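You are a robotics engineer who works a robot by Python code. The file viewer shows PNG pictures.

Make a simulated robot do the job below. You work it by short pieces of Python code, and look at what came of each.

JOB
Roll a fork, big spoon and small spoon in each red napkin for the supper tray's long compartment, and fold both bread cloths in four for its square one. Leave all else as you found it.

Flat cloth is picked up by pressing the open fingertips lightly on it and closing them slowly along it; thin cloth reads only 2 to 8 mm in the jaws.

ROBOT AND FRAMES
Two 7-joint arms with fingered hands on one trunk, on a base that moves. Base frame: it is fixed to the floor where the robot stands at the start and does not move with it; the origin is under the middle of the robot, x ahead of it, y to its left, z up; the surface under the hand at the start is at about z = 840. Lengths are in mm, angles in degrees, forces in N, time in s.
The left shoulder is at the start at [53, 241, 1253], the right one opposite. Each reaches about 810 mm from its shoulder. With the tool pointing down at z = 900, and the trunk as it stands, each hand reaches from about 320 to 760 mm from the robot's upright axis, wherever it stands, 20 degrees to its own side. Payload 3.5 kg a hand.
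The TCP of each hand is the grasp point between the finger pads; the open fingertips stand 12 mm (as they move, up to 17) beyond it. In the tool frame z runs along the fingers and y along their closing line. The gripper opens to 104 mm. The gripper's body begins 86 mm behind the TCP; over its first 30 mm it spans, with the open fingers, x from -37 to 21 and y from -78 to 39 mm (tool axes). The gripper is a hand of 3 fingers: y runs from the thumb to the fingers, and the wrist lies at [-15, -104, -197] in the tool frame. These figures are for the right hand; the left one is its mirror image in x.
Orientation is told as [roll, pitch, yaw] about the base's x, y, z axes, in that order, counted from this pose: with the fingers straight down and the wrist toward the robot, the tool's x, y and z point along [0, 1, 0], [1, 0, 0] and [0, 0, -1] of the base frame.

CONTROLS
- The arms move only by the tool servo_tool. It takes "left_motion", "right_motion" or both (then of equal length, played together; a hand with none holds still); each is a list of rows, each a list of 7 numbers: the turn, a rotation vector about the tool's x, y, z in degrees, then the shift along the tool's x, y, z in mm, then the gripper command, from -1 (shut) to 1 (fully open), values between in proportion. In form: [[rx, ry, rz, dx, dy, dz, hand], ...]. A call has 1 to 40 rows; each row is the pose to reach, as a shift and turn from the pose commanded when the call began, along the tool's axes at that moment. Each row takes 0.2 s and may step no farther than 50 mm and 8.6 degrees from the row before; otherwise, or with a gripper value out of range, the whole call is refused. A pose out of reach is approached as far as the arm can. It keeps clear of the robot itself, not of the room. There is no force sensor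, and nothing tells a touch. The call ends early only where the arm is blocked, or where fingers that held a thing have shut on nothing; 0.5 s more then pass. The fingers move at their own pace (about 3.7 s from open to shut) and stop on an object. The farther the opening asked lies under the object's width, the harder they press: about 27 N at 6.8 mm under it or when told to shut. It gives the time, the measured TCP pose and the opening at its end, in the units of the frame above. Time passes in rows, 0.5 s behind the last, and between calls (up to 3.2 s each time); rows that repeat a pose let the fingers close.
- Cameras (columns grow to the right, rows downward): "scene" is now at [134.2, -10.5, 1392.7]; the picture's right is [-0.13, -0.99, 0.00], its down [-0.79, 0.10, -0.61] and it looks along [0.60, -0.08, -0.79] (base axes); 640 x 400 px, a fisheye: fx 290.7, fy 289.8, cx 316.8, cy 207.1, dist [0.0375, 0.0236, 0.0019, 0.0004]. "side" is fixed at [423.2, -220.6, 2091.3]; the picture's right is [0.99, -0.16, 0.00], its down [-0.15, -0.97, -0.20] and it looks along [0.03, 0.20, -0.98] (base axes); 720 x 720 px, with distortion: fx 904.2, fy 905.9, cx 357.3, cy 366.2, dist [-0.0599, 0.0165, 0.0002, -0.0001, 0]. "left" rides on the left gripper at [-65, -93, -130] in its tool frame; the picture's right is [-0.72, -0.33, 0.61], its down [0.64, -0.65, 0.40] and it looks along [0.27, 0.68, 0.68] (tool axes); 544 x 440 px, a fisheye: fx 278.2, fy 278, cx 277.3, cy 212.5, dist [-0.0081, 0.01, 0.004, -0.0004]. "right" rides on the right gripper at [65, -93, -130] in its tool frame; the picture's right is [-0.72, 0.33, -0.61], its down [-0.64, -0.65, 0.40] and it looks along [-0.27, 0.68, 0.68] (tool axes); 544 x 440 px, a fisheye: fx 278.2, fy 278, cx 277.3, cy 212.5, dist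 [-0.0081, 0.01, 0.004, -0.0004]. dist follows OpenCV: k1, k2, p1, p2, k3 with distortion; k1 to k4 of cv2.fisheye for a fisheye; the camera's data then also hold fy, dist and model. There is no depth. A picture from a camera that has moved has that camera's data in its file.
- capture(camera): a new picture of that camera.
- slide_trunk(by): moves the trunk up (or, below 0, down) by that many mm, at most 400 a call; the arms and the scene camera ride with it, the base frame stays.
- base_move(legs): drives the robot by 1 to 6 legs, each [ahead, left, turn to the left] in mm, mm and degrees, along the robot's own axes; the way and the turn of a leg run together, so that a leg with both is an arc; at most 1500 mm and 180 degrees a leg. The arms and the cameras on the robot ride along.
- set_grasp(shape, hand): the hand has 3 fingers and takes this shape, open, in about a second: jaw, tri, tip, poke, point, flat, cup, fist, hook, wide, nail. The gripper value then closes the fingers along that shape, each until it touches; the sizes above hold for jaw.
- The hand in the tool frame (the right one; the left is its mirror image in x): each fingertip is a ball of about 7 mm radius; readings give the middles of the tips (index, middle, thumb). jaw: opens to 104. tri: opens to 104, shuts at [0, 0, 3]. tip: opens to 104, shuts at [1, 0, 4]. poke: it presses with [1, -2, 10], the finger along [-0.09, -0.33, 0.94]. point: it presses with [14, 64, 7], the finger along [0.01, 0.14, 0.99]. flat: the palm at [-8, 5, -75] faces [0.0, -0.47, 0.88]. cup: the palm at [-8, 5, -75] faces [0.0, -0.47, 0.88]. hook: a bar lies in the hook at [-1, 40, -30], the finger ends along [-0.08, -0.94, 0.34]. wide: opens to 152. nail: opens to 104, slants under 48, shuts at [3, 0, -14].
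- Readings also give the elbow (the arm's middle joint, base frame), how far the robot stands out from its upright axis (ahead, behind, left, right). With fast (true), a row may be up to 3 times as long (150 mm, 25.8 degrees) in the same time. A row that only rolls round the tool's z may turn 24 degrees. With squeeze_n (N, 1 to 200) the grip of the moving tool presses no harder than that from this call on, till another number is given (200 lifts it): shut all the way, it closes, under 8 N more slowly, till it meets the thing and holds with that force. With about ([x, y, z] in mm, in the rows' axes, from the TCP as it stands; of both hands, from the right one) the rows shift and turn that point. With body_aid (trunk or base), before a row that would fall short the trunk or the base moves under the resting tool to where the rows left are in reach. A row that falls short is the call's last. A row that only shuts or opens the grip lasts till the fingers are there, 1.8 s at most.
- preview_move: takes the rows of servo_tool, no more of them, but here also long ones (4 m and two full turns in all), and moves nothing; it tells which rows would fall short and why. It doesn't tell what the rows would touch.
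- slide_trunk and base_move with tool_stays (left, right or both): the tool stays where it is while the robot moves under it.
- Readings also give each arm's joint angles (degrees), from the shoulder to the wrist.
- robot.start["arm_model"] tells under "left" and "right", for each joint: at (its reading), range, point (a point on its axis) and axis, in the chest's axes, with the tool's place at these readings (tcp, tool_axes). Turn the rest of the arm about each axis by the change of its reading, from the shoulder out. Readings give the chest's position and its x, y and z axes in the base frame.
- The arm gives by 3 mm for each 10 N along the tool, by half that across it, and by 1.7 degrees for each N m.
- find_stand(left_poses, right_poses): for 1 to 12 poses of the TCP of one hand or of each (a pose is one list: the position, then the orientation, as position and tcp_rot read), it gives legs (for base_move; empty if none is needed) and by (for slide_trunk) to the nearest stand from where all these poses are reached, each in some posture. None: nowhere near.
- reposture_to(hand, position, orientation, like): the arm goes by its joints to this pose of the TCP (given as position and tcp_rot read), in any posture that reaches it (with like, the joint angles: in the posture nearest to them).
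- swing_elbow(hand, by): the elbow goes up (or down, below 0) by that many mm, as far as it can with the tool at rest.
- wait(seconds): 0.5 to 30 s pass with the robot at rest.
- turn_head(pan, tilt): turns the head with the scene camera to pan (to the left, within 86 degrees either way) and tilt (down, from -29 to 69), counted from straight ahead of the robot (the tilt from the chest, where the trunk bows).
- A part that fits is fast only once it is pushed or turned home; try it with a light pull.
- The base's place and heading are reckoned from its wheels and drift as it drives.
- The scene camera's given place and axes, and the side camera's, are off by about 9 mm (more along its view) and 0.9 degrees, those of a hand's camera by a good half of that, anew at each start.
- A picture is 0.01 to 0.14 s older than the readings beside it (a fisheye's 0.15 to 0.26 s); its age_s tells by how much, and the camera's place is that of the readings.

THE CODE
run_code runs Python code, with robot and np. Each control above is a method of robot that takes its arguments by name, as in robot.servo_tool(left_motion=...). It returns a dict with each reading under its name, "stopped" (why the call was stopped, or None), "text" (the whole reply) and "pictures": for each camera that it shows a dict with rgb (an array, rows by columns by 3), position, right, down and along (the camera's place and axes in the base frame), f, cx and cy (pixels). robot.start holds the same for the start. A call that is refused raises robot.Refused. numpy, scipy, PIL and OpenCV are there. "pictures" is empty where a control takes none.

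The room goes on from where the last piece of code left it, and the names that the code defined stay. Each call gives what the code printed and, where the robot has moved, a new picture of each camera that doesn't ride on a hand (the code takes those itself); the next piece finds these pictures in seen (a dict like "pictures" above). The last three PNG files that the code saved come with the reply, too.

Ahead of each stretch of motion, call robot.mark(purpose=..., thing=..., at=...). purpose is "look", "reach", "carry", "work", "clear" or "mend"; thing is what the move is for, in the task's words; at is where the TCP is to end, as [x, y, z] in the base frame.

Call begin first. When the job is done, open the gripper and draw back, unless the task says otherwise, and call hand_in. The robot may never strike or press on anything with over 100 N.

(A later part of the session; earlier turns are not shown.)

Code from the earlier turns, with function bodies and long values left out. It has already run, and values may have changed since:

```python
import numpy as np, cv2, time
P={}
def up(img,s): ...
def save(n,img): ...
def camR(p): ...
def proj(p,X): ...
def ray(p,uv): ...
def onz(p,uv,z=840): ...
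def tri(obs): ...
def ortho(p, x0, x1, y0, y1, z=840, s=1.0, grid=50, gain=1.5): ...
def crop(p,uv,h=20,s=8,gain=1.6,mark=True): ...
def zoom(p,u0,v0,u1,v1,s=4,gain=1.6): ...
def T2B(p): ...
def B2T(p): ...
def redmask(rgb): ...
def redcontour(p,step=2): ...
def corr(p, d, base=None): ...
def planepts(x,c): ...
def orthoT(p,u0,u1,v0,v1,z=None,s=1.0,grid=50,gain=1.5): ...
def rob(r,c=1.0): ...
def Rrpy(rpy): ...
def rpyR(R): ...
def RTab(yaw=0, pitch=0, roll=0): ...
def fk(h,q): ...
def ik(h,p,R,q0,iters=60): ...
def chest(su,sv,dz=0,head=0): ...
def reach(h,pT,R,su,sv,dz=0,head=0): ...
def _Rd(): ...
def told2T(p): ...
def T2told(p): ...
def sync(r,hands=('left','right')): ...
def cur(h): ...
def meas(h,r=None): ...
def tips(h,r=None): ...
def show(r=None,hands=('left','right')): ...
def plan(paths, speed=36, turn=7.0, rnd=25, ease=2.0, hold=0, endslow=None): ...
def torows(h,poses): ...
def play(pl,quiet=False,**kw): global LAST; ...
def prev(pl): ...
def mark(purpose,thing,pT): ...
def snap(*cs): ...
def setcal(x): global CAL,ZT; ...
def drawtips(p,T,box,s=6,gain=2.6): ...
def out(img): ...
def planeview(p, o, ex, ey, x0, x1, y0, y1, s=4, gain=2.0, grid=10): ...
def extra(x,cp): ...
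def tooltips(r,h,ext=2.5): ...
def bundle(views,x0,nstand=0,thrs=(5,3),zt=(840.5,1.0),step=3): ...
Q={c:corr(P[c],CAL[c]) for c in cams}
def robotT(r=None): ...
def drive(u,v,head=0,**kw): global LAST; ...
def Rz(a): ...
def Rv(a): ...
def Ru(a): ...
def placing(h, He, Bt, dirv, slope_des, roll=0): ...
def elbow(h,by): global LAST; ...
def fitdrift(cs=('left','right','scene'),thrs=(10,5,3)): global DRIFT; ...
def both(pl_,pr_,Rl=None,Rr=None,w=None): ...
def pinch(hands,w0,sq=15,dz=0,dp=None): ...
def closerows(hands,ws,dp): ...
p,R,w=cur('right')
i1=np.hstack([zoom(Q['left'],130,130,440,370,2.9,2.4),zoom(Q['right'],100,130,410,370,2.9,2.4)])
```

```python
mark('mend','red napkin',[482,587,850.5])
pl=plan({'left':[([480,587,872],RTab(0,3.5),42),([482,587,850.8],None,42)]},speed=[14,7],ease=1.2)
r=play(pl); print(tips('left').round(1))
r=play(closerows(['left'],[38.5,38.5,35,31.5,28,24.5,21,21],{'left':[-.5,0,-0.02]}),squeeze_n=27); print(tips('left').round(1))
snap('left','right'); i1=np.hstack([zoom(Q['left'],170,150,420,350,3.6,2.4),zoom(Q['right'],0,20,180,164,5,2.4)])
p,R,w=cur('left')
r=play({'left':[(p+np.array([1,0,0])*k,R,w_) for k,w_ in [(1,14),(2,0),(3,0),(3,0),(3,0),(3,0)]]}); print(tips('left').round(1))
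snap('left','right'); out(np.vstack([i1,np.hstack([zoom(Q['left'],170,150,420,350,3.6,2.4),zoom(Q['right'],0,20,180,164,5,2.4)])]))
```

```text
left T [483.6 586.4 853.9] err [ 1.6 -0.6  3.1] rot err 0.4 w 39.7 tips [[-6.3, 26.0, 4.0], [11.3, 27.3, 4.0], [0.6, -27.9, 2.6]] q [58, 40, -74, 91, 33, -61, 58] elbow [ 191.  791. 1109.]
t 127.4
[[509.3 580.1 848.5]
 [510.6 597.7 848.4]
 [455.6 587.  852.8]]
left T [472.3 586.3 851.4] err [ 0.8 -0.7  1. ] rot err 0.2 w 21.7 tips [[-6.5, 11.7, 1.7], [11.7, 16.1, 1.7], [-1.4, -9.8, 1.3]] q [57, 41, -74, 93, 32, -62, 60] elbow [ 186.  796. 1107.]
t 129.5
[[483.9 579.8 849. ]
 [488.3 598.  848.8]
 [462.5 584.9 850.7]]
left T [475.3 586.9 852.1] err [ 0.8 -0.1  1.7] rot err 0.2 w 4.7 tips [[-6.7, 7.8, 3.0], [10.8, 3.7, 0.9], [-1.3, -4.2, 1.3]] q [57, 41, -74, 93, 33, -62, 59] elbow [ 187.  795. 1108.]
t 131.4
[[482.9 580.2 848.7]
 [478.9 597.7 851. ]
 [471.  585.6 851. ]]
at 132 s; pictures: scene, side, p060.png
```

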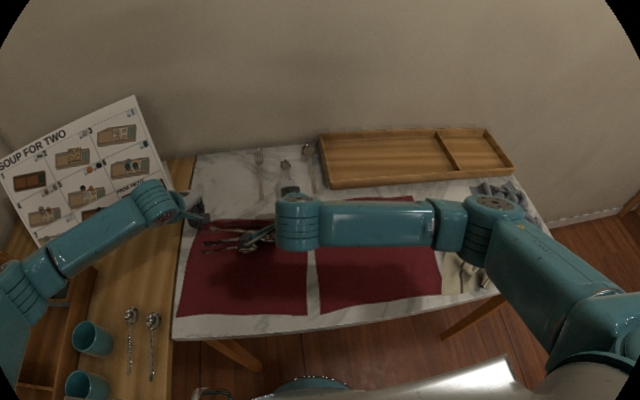

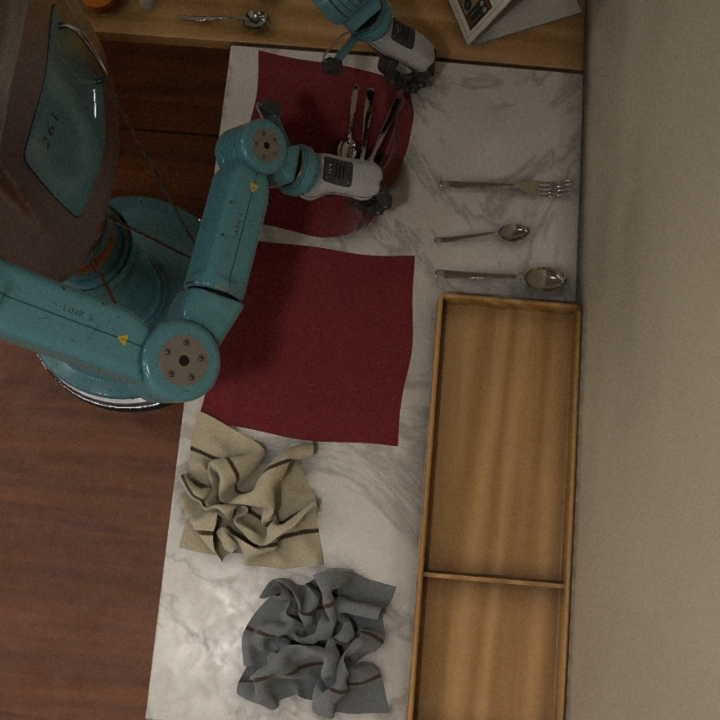

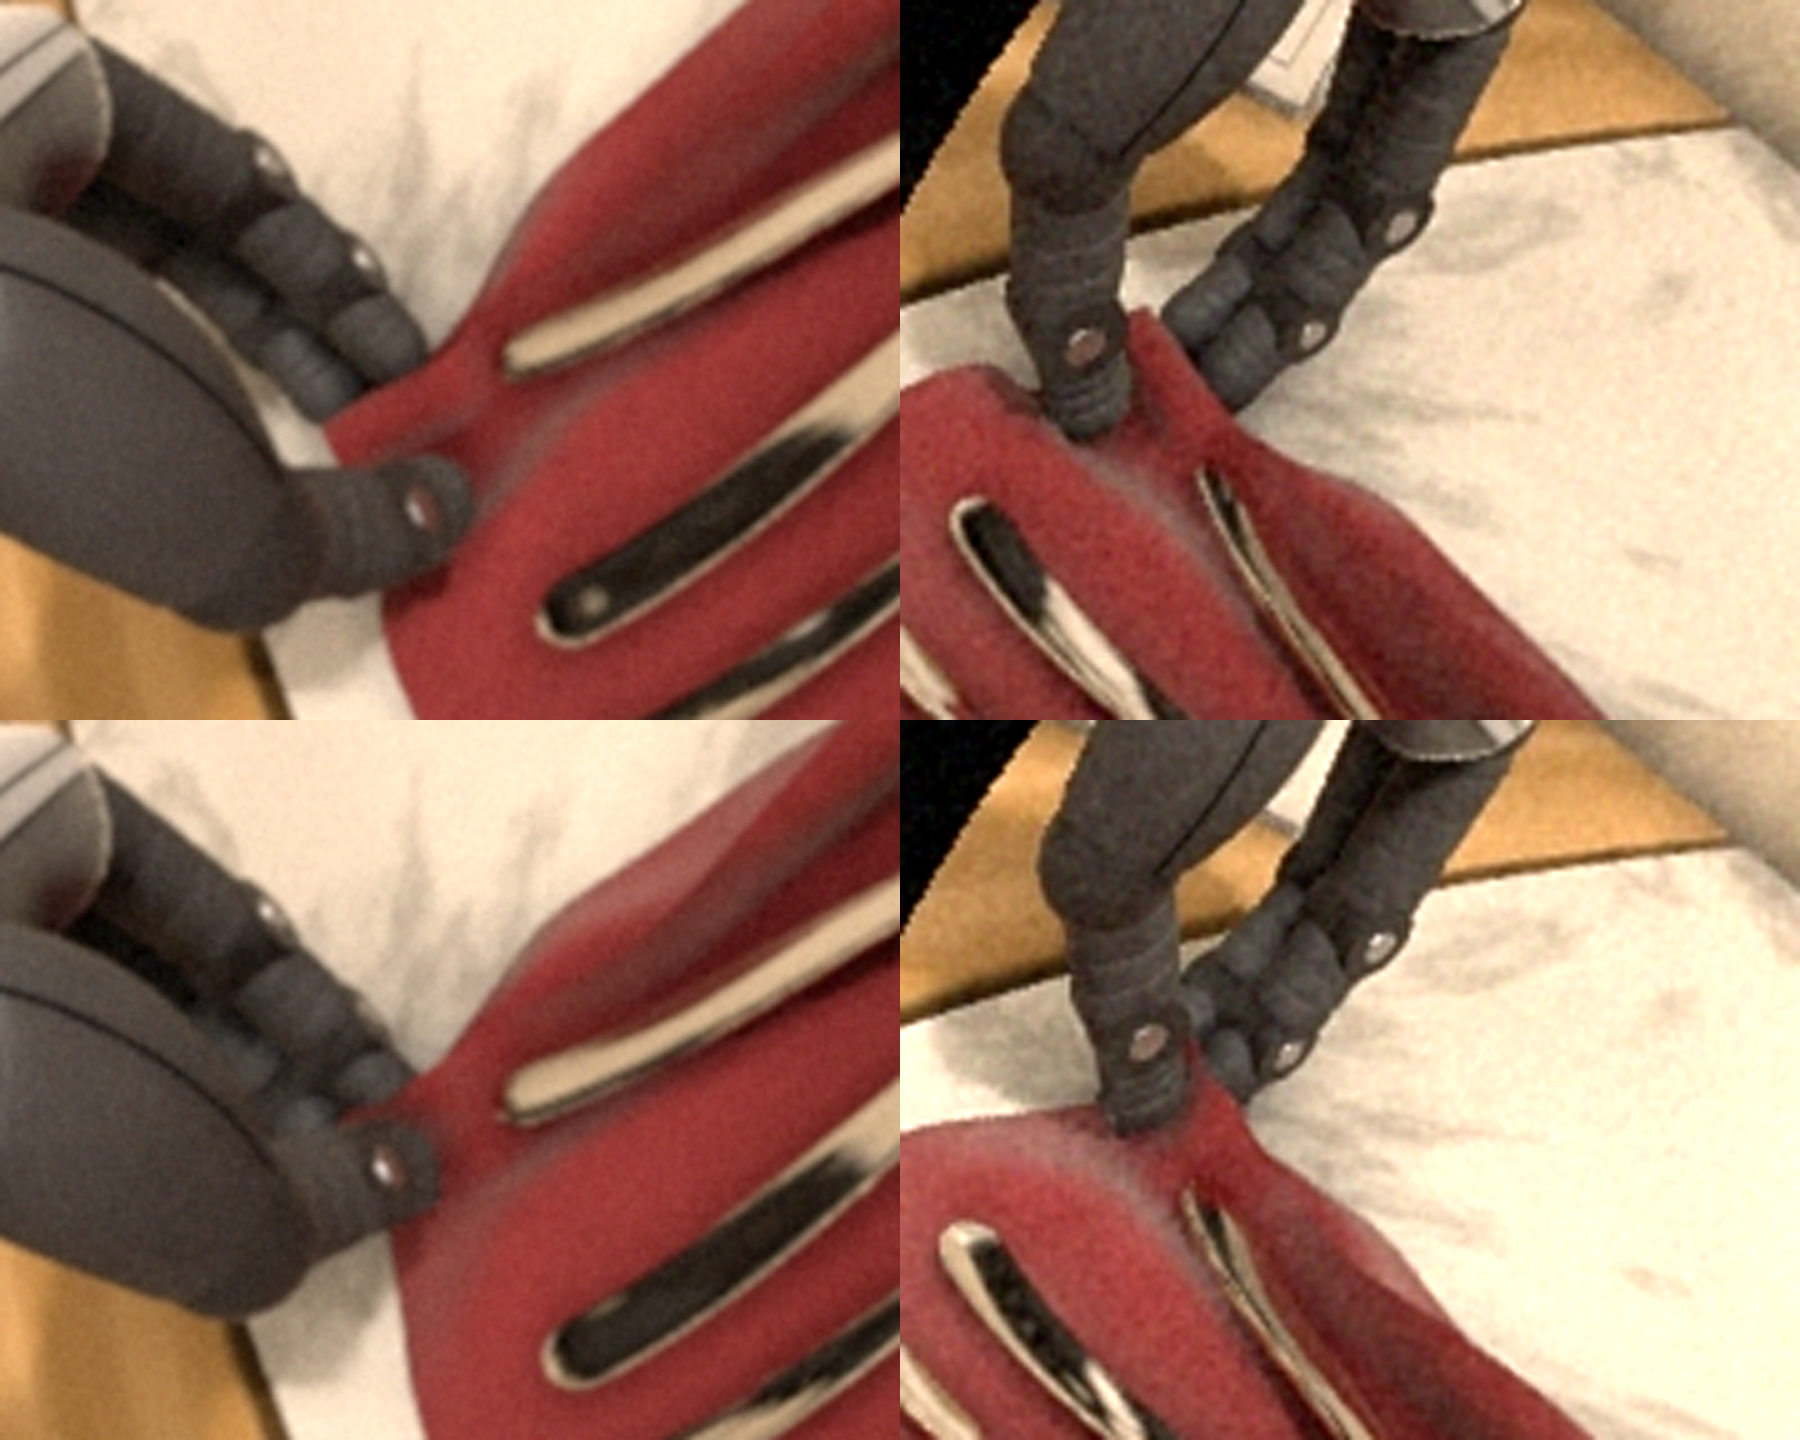

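```python
mark('work','red napkin',[452,584,900])
r=play(plan({'left':[([470,585,878],RTab(0,-3),0),([452,584,900],RTab(0,-10),0)],'right':[([440,369,905],None,0),([438,370,903],None,0)]},speed=6,ease=1.5))
snap('left','right','side'); out(np.hstack([zoom(Q['left'],0,0,544,440,1.65,2),zoom(Q['right'],0,0,544,440,1.65,2)]))
```

```text
left T [452.5 583.9 899.4] err [ 0.5 -0.1 -0.6] rot err 0.2 w 4.0 tips [[-6.7, 7.8, 3.0], [10.8, 3.7, 0.9], [-1.3, -4.1, 1.3]] q [53, 48, -73, 112, 15, -66, 72] elbow [ 157.  827. 1111.]
right T [437.7 369.9 903.3] err [-0.3 -0.1  0.3] rot err 0.2 w 0.0 tips [[6.1, 0.4, 2.5], [-9.8, 5.7, 4.2], [-3.0, -5.2, 4.5]] q [62, 16, -86, 100, 9, -85, 85] elbow [ 236.   82. 1089.]
t 134.0
at 134 s; pictures: scene, side, p061.png
```

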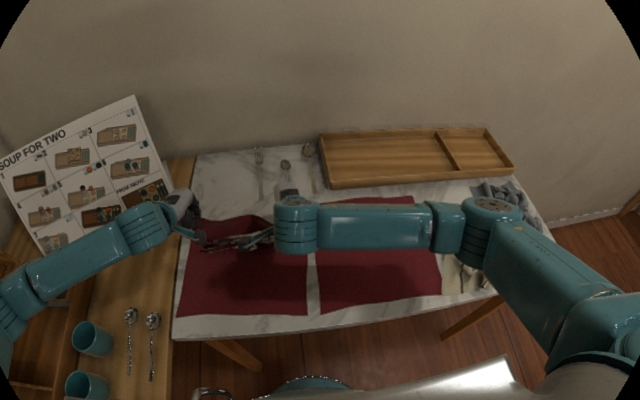

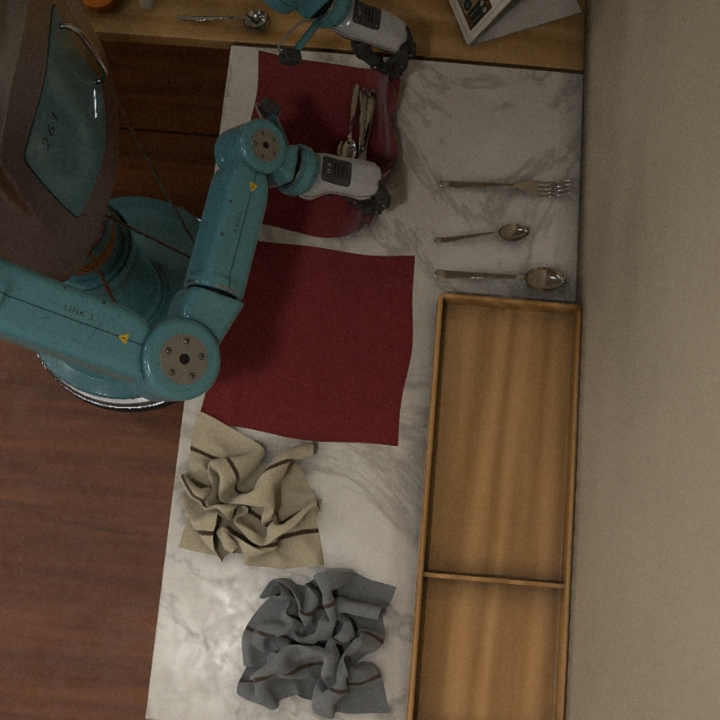

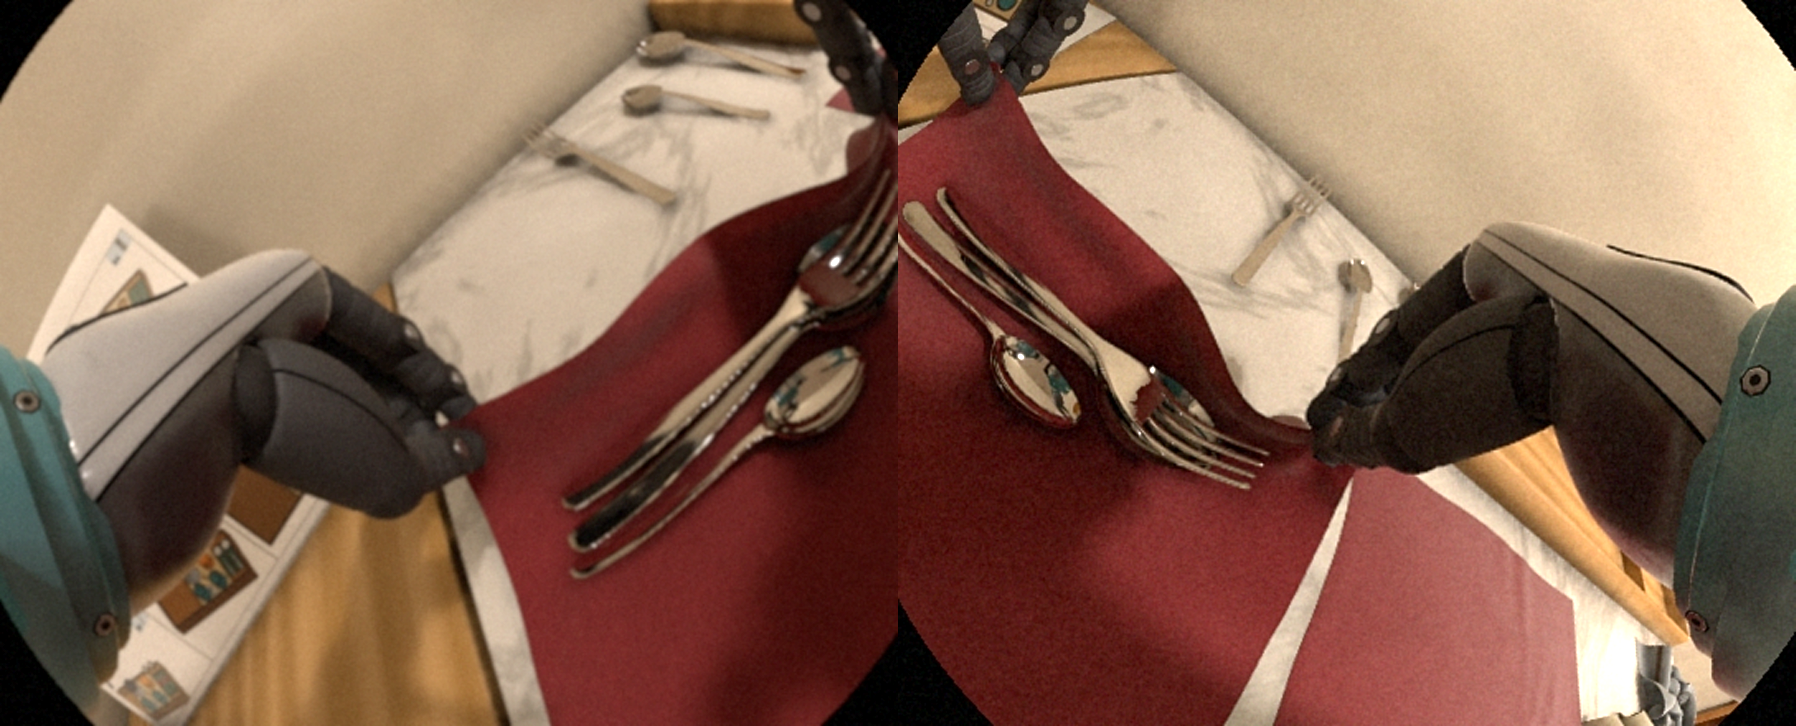

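```python
mark('work','red napkin',[396,361,902])
r=play(plan({'left':[([432,596,912],RTab(0,-14),0),([398,597,904],RTab(0,-22),0)],'right':[([428,362,910],RTab(0,-14),0),([396,361,902],RTab(0,-22),0)]},speed=8,ease=1.5))
snap('left','right','side'); out(np.hstack([zoom(Q['left'],0,0,544,440,1.65,2),zoom(Q['right'],0,0,544,440,1.65,2)]))
```

```text
left T [398.4 596.4 903.3] err [ 0.4 -0.6 -0.7] rot err 0.3 w 4.0 tips [[-6.7, 7.8, 3.0], [10.8, 3.7, 0.9], [-1.3, -4.1, 1.3]] q [42, 57, -75, 126, -10, -67, 86] elbow [ 106.  857. 1106.]
right T [395.4 360.8 901.8] err [-0.6 -0.2 -0.2] rot err 0.3 w 0.0 tips [[6.1, 0.4, 2.5], [-9.8, 5.7, 4.2], [-3.0, -5.2, 4.5]] q [57, 19, -93, 111, -8, -92, 93] elbow [ 218.   67. 1070.]
t 136.4
at 137 s; pictures: scene, side, p062.png
```

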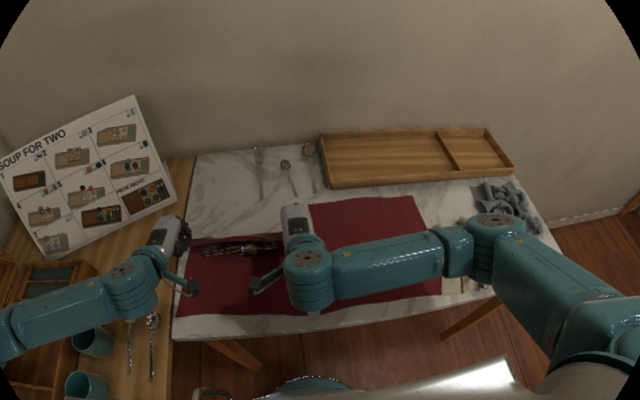

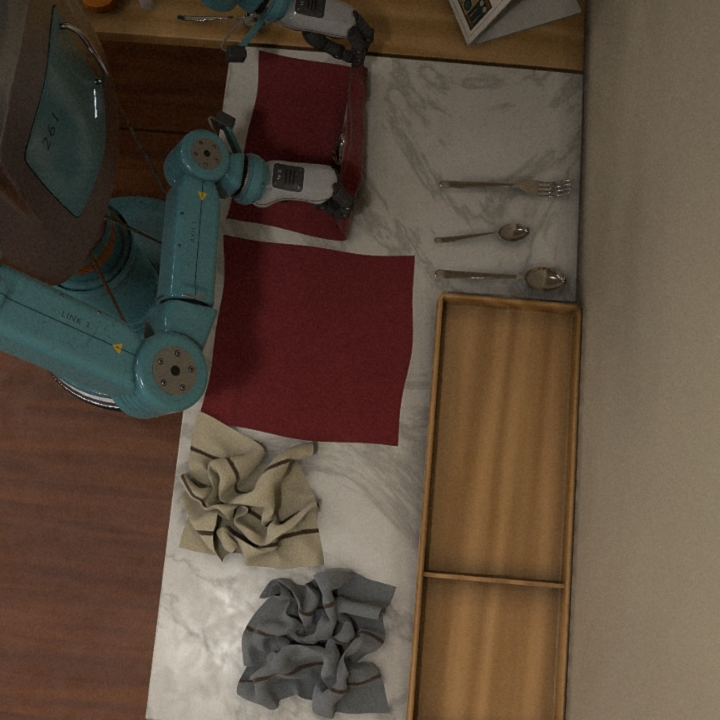

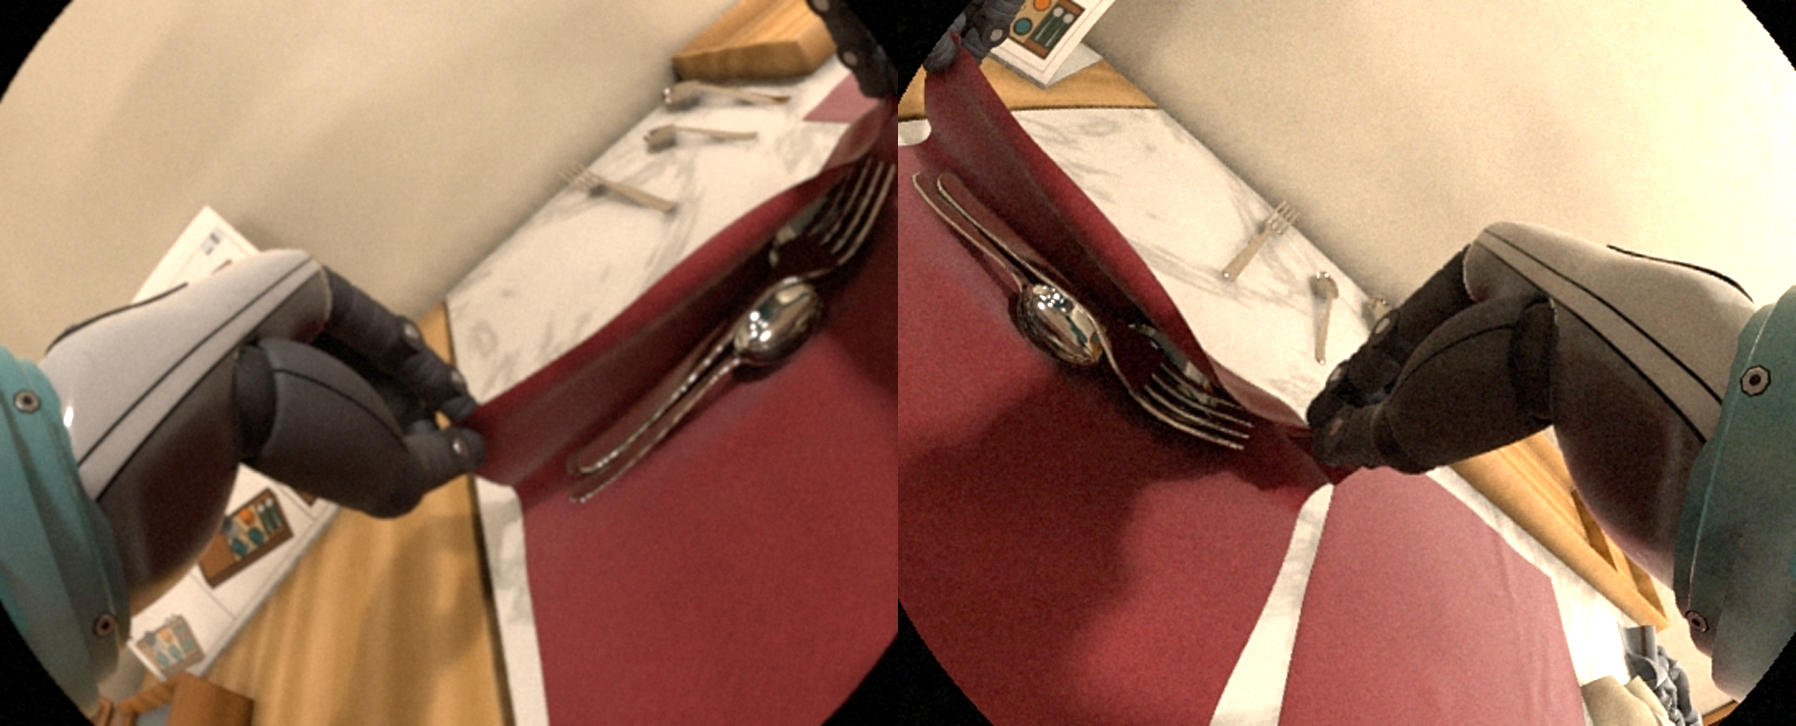

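```python
mark('work','red napkin',[366,361,868])
r=play(plan({'left':[([376,597,888],RTab(0,-26),0),([360,597,864],RTab(0,-26),0)],'right':[([378,361,890],RTab(0,-26),0),([366,361,868],RTab(0,-26),0)]},speed=8,ease=1.5))
snap('left','right','side'); out(np.hstack([zoom(Q['left'],0,0,544,440,1.65,2),zoom(Q['right'],0,0,544,440,1.65,2)]))
```

```text
left T [360.1 596.3 864.3] err [ 0.1 -0.7  0.3] rot err 0.1 w 4.0 tips [[-6.7, 7.8, 3.0], [10.8, 3.7, 0.9], [-1.3, -4.1, 1.3]] q [32, 57, -78, 125, -29, -67, 94] elbow [  77.  856. 1085.]
right T [365.7 361.4 868.7] err [-0.3  0.4  0.7] rot err 0.1 w 0.0 tips [[6.1, 0.4, 2.5], [-9.8, 5.7, 4.2], [-3.0, -5.2, 4.5]] q [52, 18, -100, 109, -19, -94, 98] elbow [ 200.   71. 1048.]
t 139.4
at 140 s; pictures: scene, side, p063.png
```

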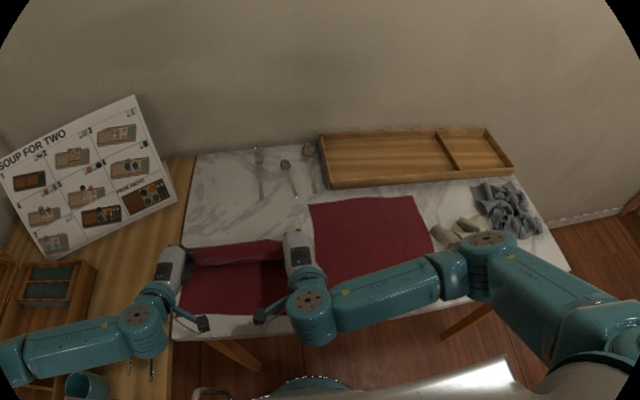

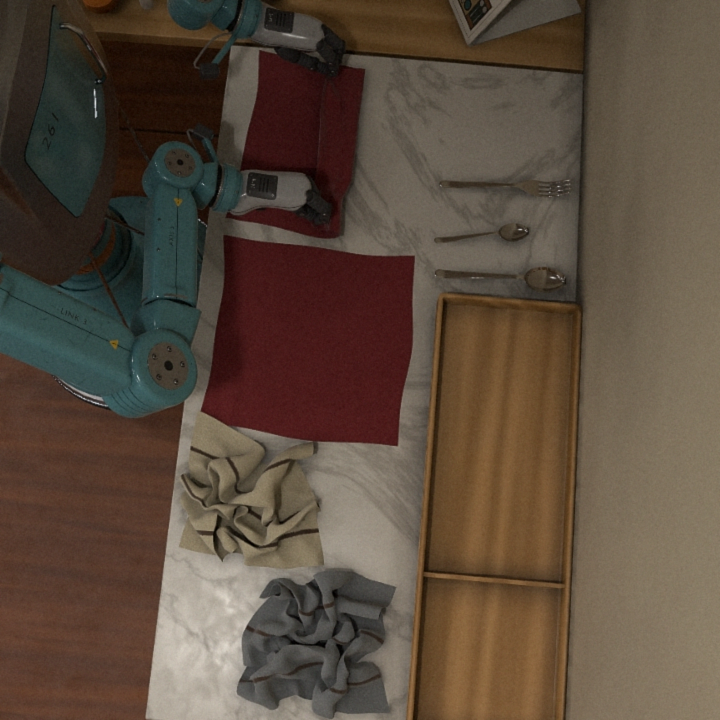

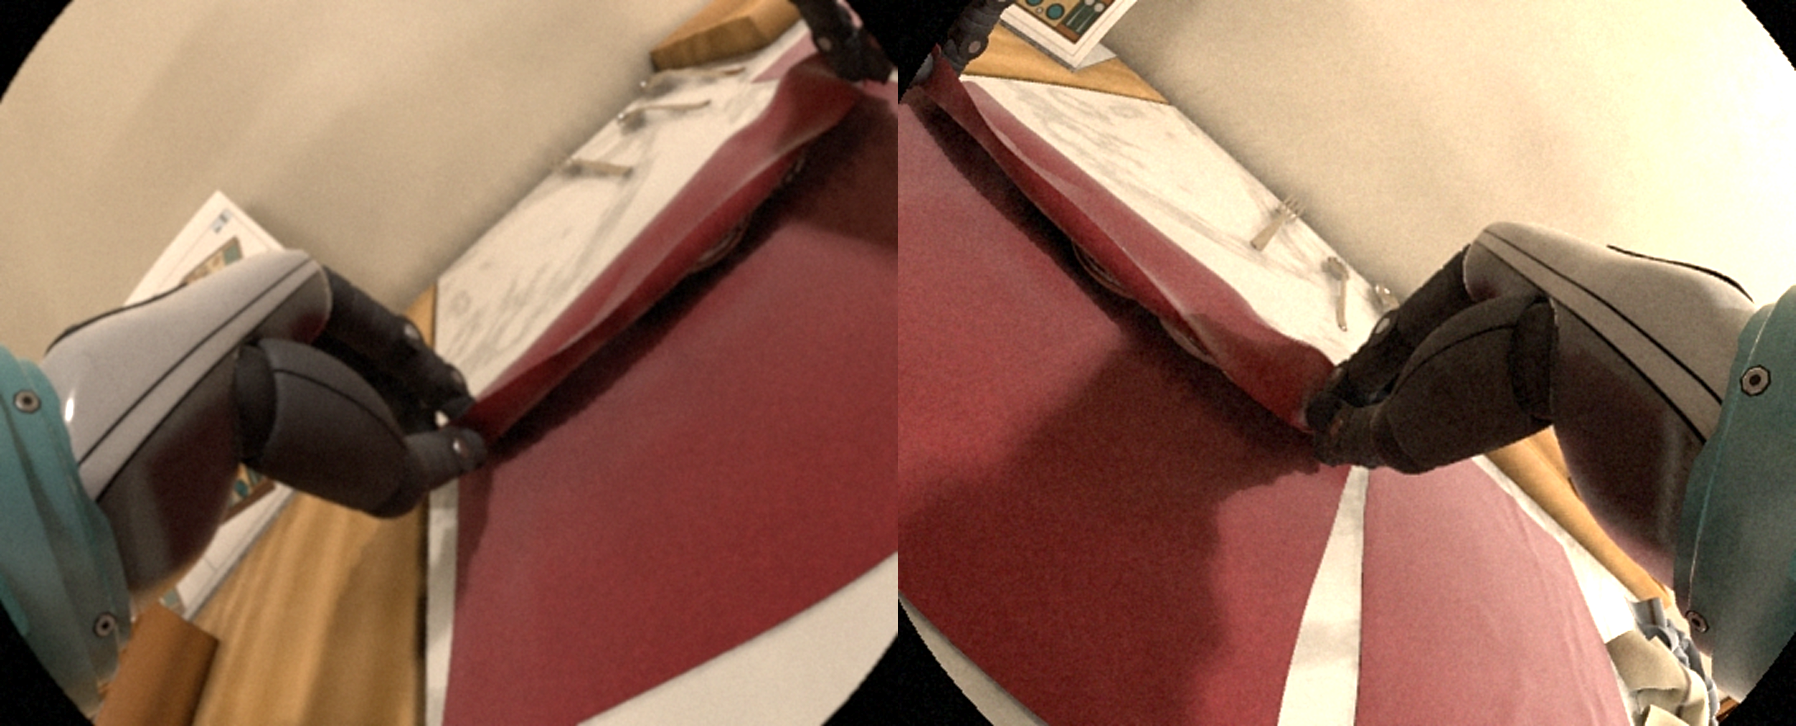

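```python
mark('clear','red napkin',[300,378,900])
r=play(plan({'left':[([356,597,864],None,20),([334,597,864],RTab(0,-18),28),([300,600,900],RTab(0,0),38)],'right':[([362,361,866],None,20),([338,361,864],RTab(0,-18),28),([300,378,900],RTab(0,0),38)]},speed=[3,8,16],ease=1.2))
```

```text
left T [299.7 599.7 900.4] err [-0.3 -0.3  0.4] rot err 0.2 w 36.9 tips [[-5.5, 23.9, 3.4], [11.6, 26.0, 4.0], [1.3, -26.7, 3.3]] q [44, 63, -74, 139, 16, -78, 79] elbow [  96.  875. 1131.]
right T [299.9 377.4 900.4] err [-0.1 -0.6  0.4] rot err 0.1 w 37.8 tips [[5.6, 25.6, 4.2], [-11.2, 25.5, 4.0], [-1.5, -27.1, 3.4]] q [53, 15, -85, 119, 13, -105, 88] elbow [ 210.   86. 1053.]
t 142.9
at 143 s; pictures: scene, side
```

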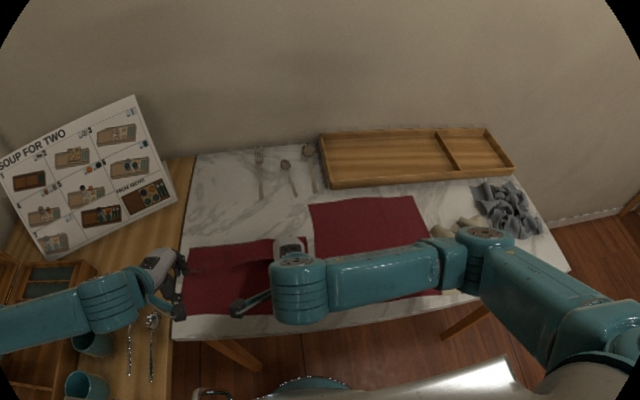

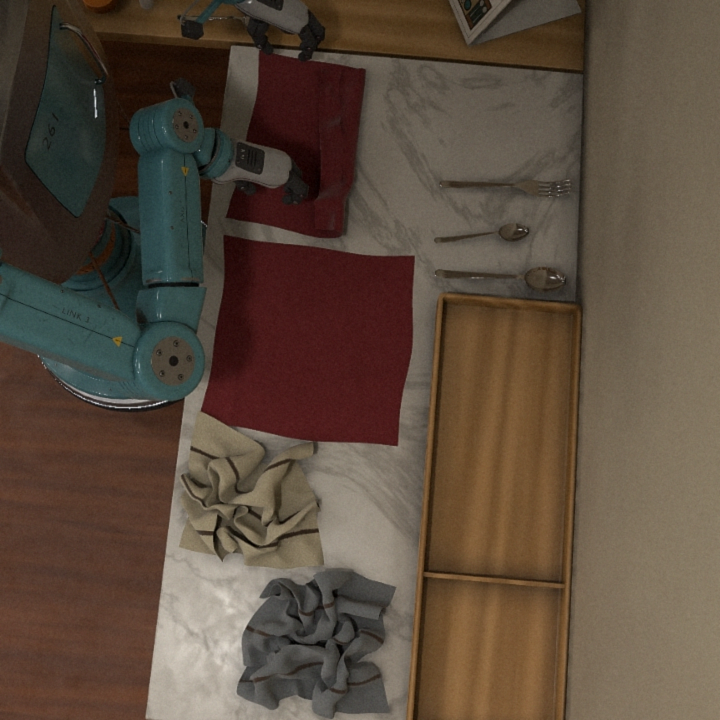

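```python
snap('left','right','side','scene'); out(np.hstack([zoom(Q['left'],0,0,544,440,1.65,2),zoom(Q['right'],0,0,544,440,1.65,2)]))
out(np.hstack([orthoT(Q[c],200,470,310,660,s=2.6,gain=2.0,grid=20) for c in ['side','scene']]))
```

```text
at 143 s; pictures: p064.png, p065.png
```

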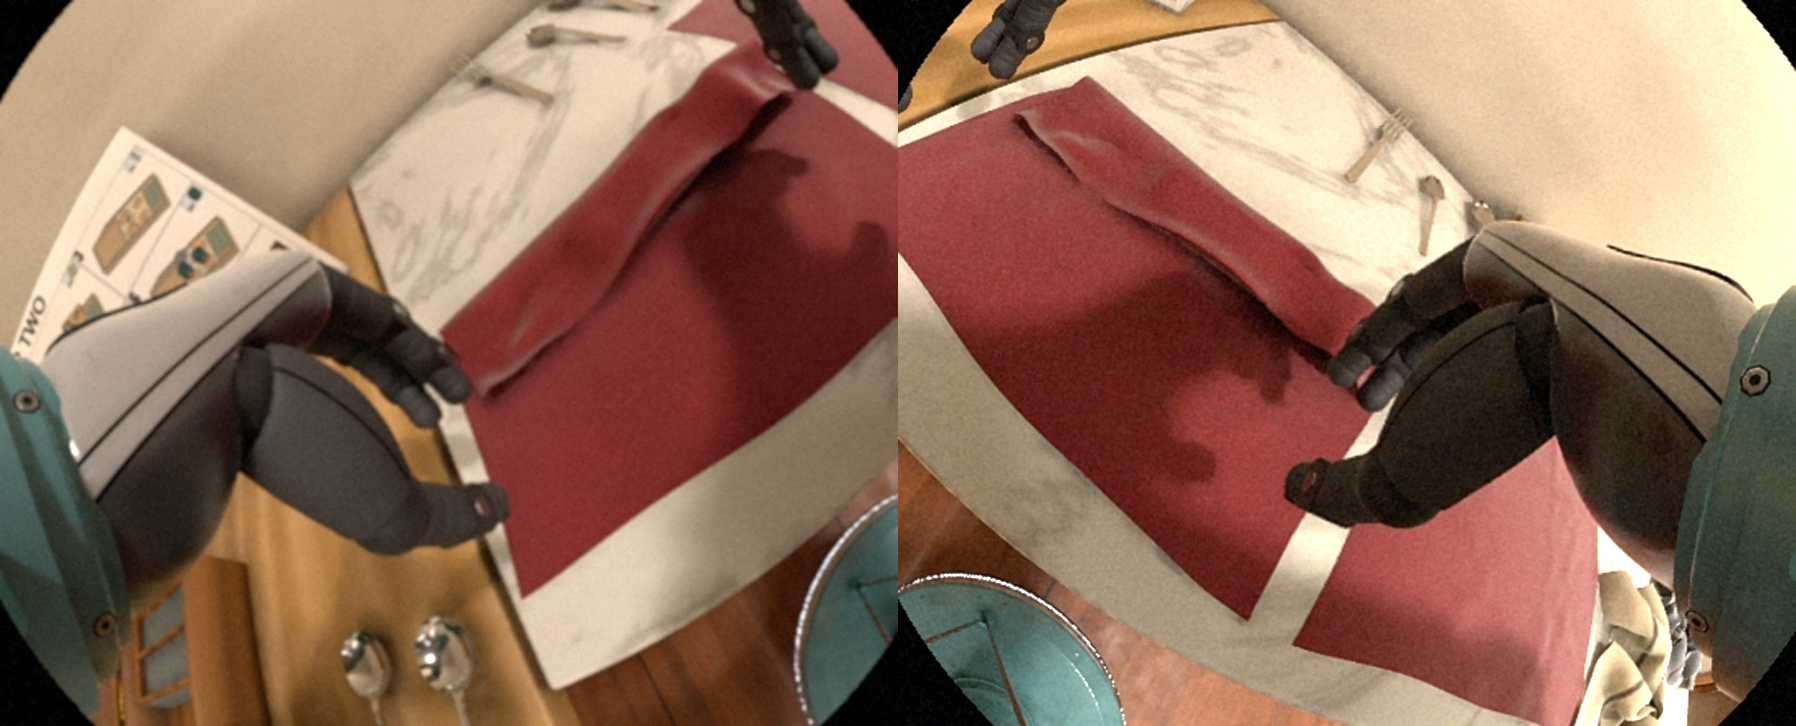

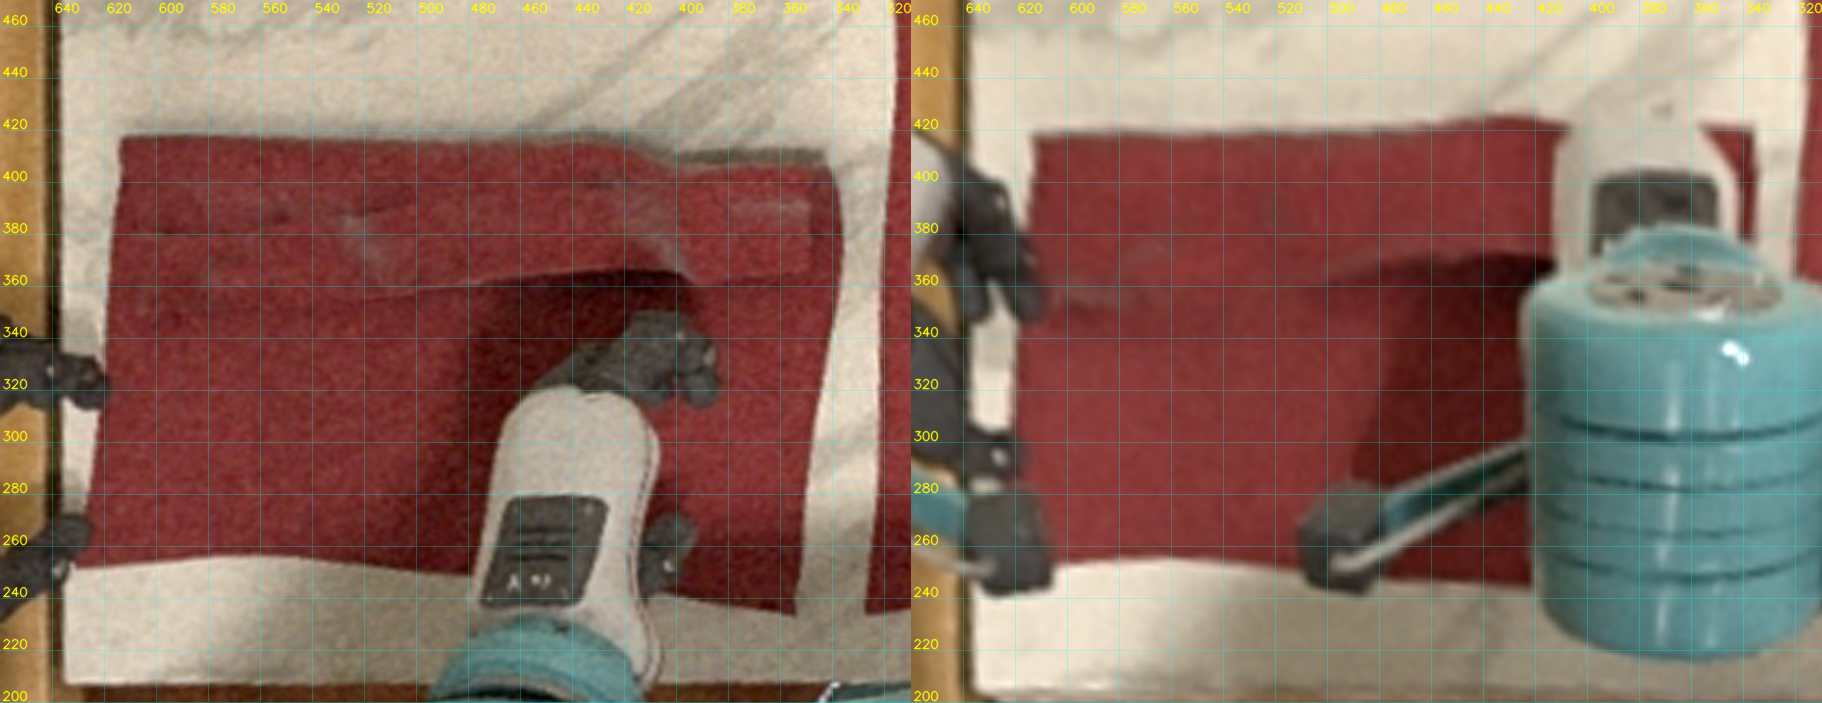

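```python
mark('reach','red napkin',[271,379,849])
pl=plan({'left':[([286,603,870],RTab(0,-0.5),38),([286,603,849.3],None,38)],'right':[([271,379,870],RTab(0,0),38),([271,379,849],None,38)]},speed=[14,7],ease=1.2)
prev(pl)
r=play(pl); print(tips('left').round(1),tips('right').round(1))
r=play(closerows(['left','right'],[34.5,34.5,31,31,27.5,24,20.5,20.5],{'left':[.4,0,0],'right':[.4,0,0]}),squeeze_n=27); print(tips('left').round(1),tips('right').round(1))
snap('left','right'); out(np.hstack([zoom(Q['left'],130,150,440,390,2.9,2.4),zoom(Q['right'],100,150,410,390,2.9,2.4)]))
```

```text
8 rows: every row is in reach
left fingertips at the last pose, as now bent (base frame): [[453.0, 503.0, 846.0], [459.0, 520.0, 846.0], [406.0, 523.0, 846.0]]
right fingertips at the last pose, as now bent (base frame): [[386.0, 302.0, 845.0], [382.0, 286.0, 845.0], [333.0, 309.0, 846.0]]
left T [286.  602.3 852.1] err [ 0.  -0.7  2.8] rot err 0.3 w 37.5 tips [[-5.5, 23.9, 3.4], [11.6, 26.0, 4.0], [0.3, -27.2, 3.8]] q [37, 62, -77, 134, 6, -72, 82] elbow [  81.  871. 1114.]
right T [270.5 379.3 851.8] err [-0.5  0.3  2.8] rot err 0.0 w 38.8 tips [[5.6, 25.6, 4.2], [-11.2, 25.5, 4.0], [-1.5, -27.1, 3.4]] q [48, 15, -91, 117, 6, -101, 92] elbow [ 189.   86. 1033.]
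t 145.0
[[310.  596.9 849. ]
 [312.1 614.  848.3]
 [258.9 602.6 848. ]] [[296.1 384.9 847.6]
 [296.  368.1 847.8]
 [243.4 377.8 848.4]]
left T [293.6 602.  852.8] err [ 0.6 -1.   3.5] rot err 0.4 w 19.5 tips [[-5.7, 18.8, 4.5], [11.5, 17.3, 3.8], [0.1, -17.9, 2.5]] q [38, 61, -77, 133, 7, -71, 82] elbow [  85.  870. 1114.]
right T [277.6 378.9 850.6] err [-0.4 -0.1  1.6] rot err 0.2 w 15.8 tips [[6.3, 12.3, 2.0], [-11.1, 14.2, 2.8], [1.0, -8.6, 0.9]] q [48, 16, -91, 116, 6, -100, 92] elbow [ 191.   85. 1035.]
t 147.1
[[312.4 596.3 848.6]
 [310.9 613.5 849.2]
 [275.7 602.1 850.1]] [[289.9 385.2 848.6]
 [291.9 367.8 847.8]
 [269.  379.9 849.7]]
at 147 s; pictures: scene, side, p066.png
```

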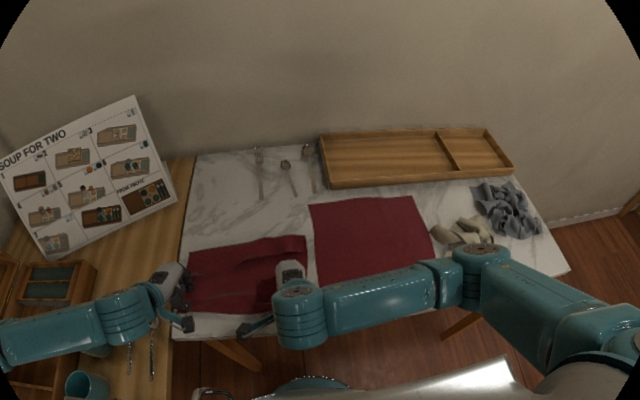

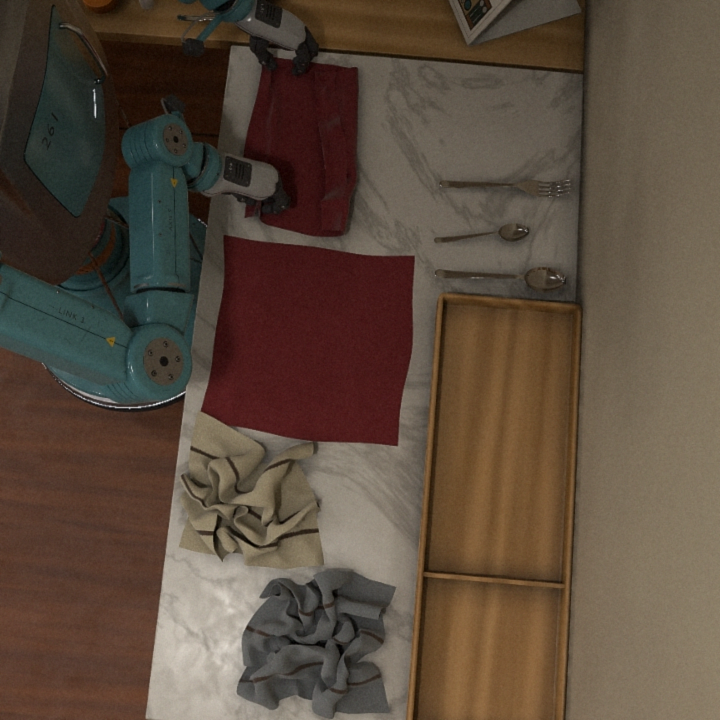

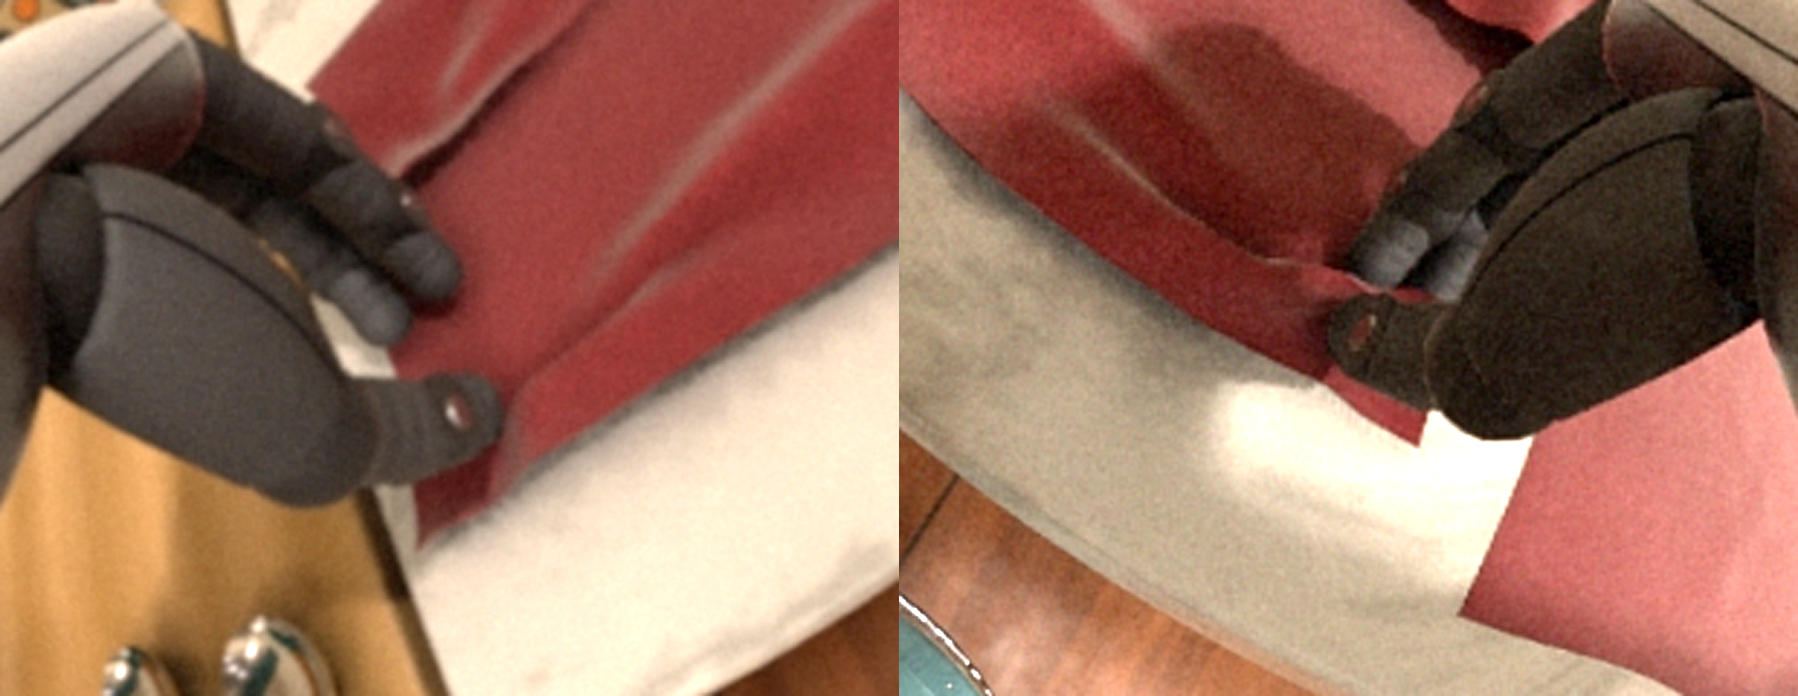

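```python
import inspect
snap('left','right','scene','side')
for h in ('left','right'):
    p,R,w=cur(h); print(h,np.round(p,1),w); print(np.round(R,3)); print(meas(h)); print(tips(h))
from PIL import Image
a=np.concatenate([P['left']['rgb'],P['right']['rgb']],1)
out(np.array(Image.fromarray(a).resize((a.shape[1]*3//2,a.shape[0]*3//2))))
out(orthoT(Q['side'],200,760,0,700,z=841,s=1.6))
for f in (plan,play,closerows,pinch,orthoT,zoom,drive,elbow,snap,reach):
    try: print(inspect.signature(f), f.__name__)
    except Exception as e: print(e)
```

```text
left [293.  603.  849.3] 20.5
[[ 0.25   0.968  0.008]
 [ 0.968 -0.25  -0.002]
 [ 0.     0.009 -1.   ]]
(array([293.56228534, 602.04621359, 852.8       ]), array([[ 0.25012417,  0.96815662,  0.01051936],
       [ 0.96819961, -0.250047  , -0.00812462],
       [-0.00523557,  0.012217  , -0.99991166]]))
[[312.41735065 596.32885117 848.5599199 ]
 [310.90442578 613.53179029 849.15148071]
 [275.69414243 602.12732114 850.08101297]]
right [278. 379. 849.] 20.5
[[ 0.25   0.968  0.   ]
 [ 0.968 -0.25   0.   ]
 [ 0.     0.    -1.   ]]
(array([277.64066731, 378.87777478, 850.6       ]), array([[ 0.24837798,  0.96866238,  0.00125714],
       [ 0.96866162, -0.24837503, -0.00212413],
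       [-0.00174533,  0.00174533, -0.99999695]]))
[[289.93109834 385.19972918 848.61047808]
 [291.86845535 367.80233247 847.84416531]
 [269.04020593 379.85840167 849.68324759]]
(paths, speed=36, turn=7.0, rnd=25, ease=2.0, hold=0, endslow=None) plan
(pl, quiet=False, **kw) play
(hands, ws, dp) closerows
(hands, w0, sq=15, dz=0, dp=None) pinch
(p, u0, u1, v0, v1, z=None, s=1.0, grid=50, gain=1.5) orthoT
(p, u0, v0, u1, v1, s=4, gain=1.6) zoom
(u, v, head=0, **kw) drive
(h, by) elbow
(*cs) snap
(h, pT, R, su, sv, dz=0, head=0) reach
at 148 s; pictures: p067.png, p068.png
```

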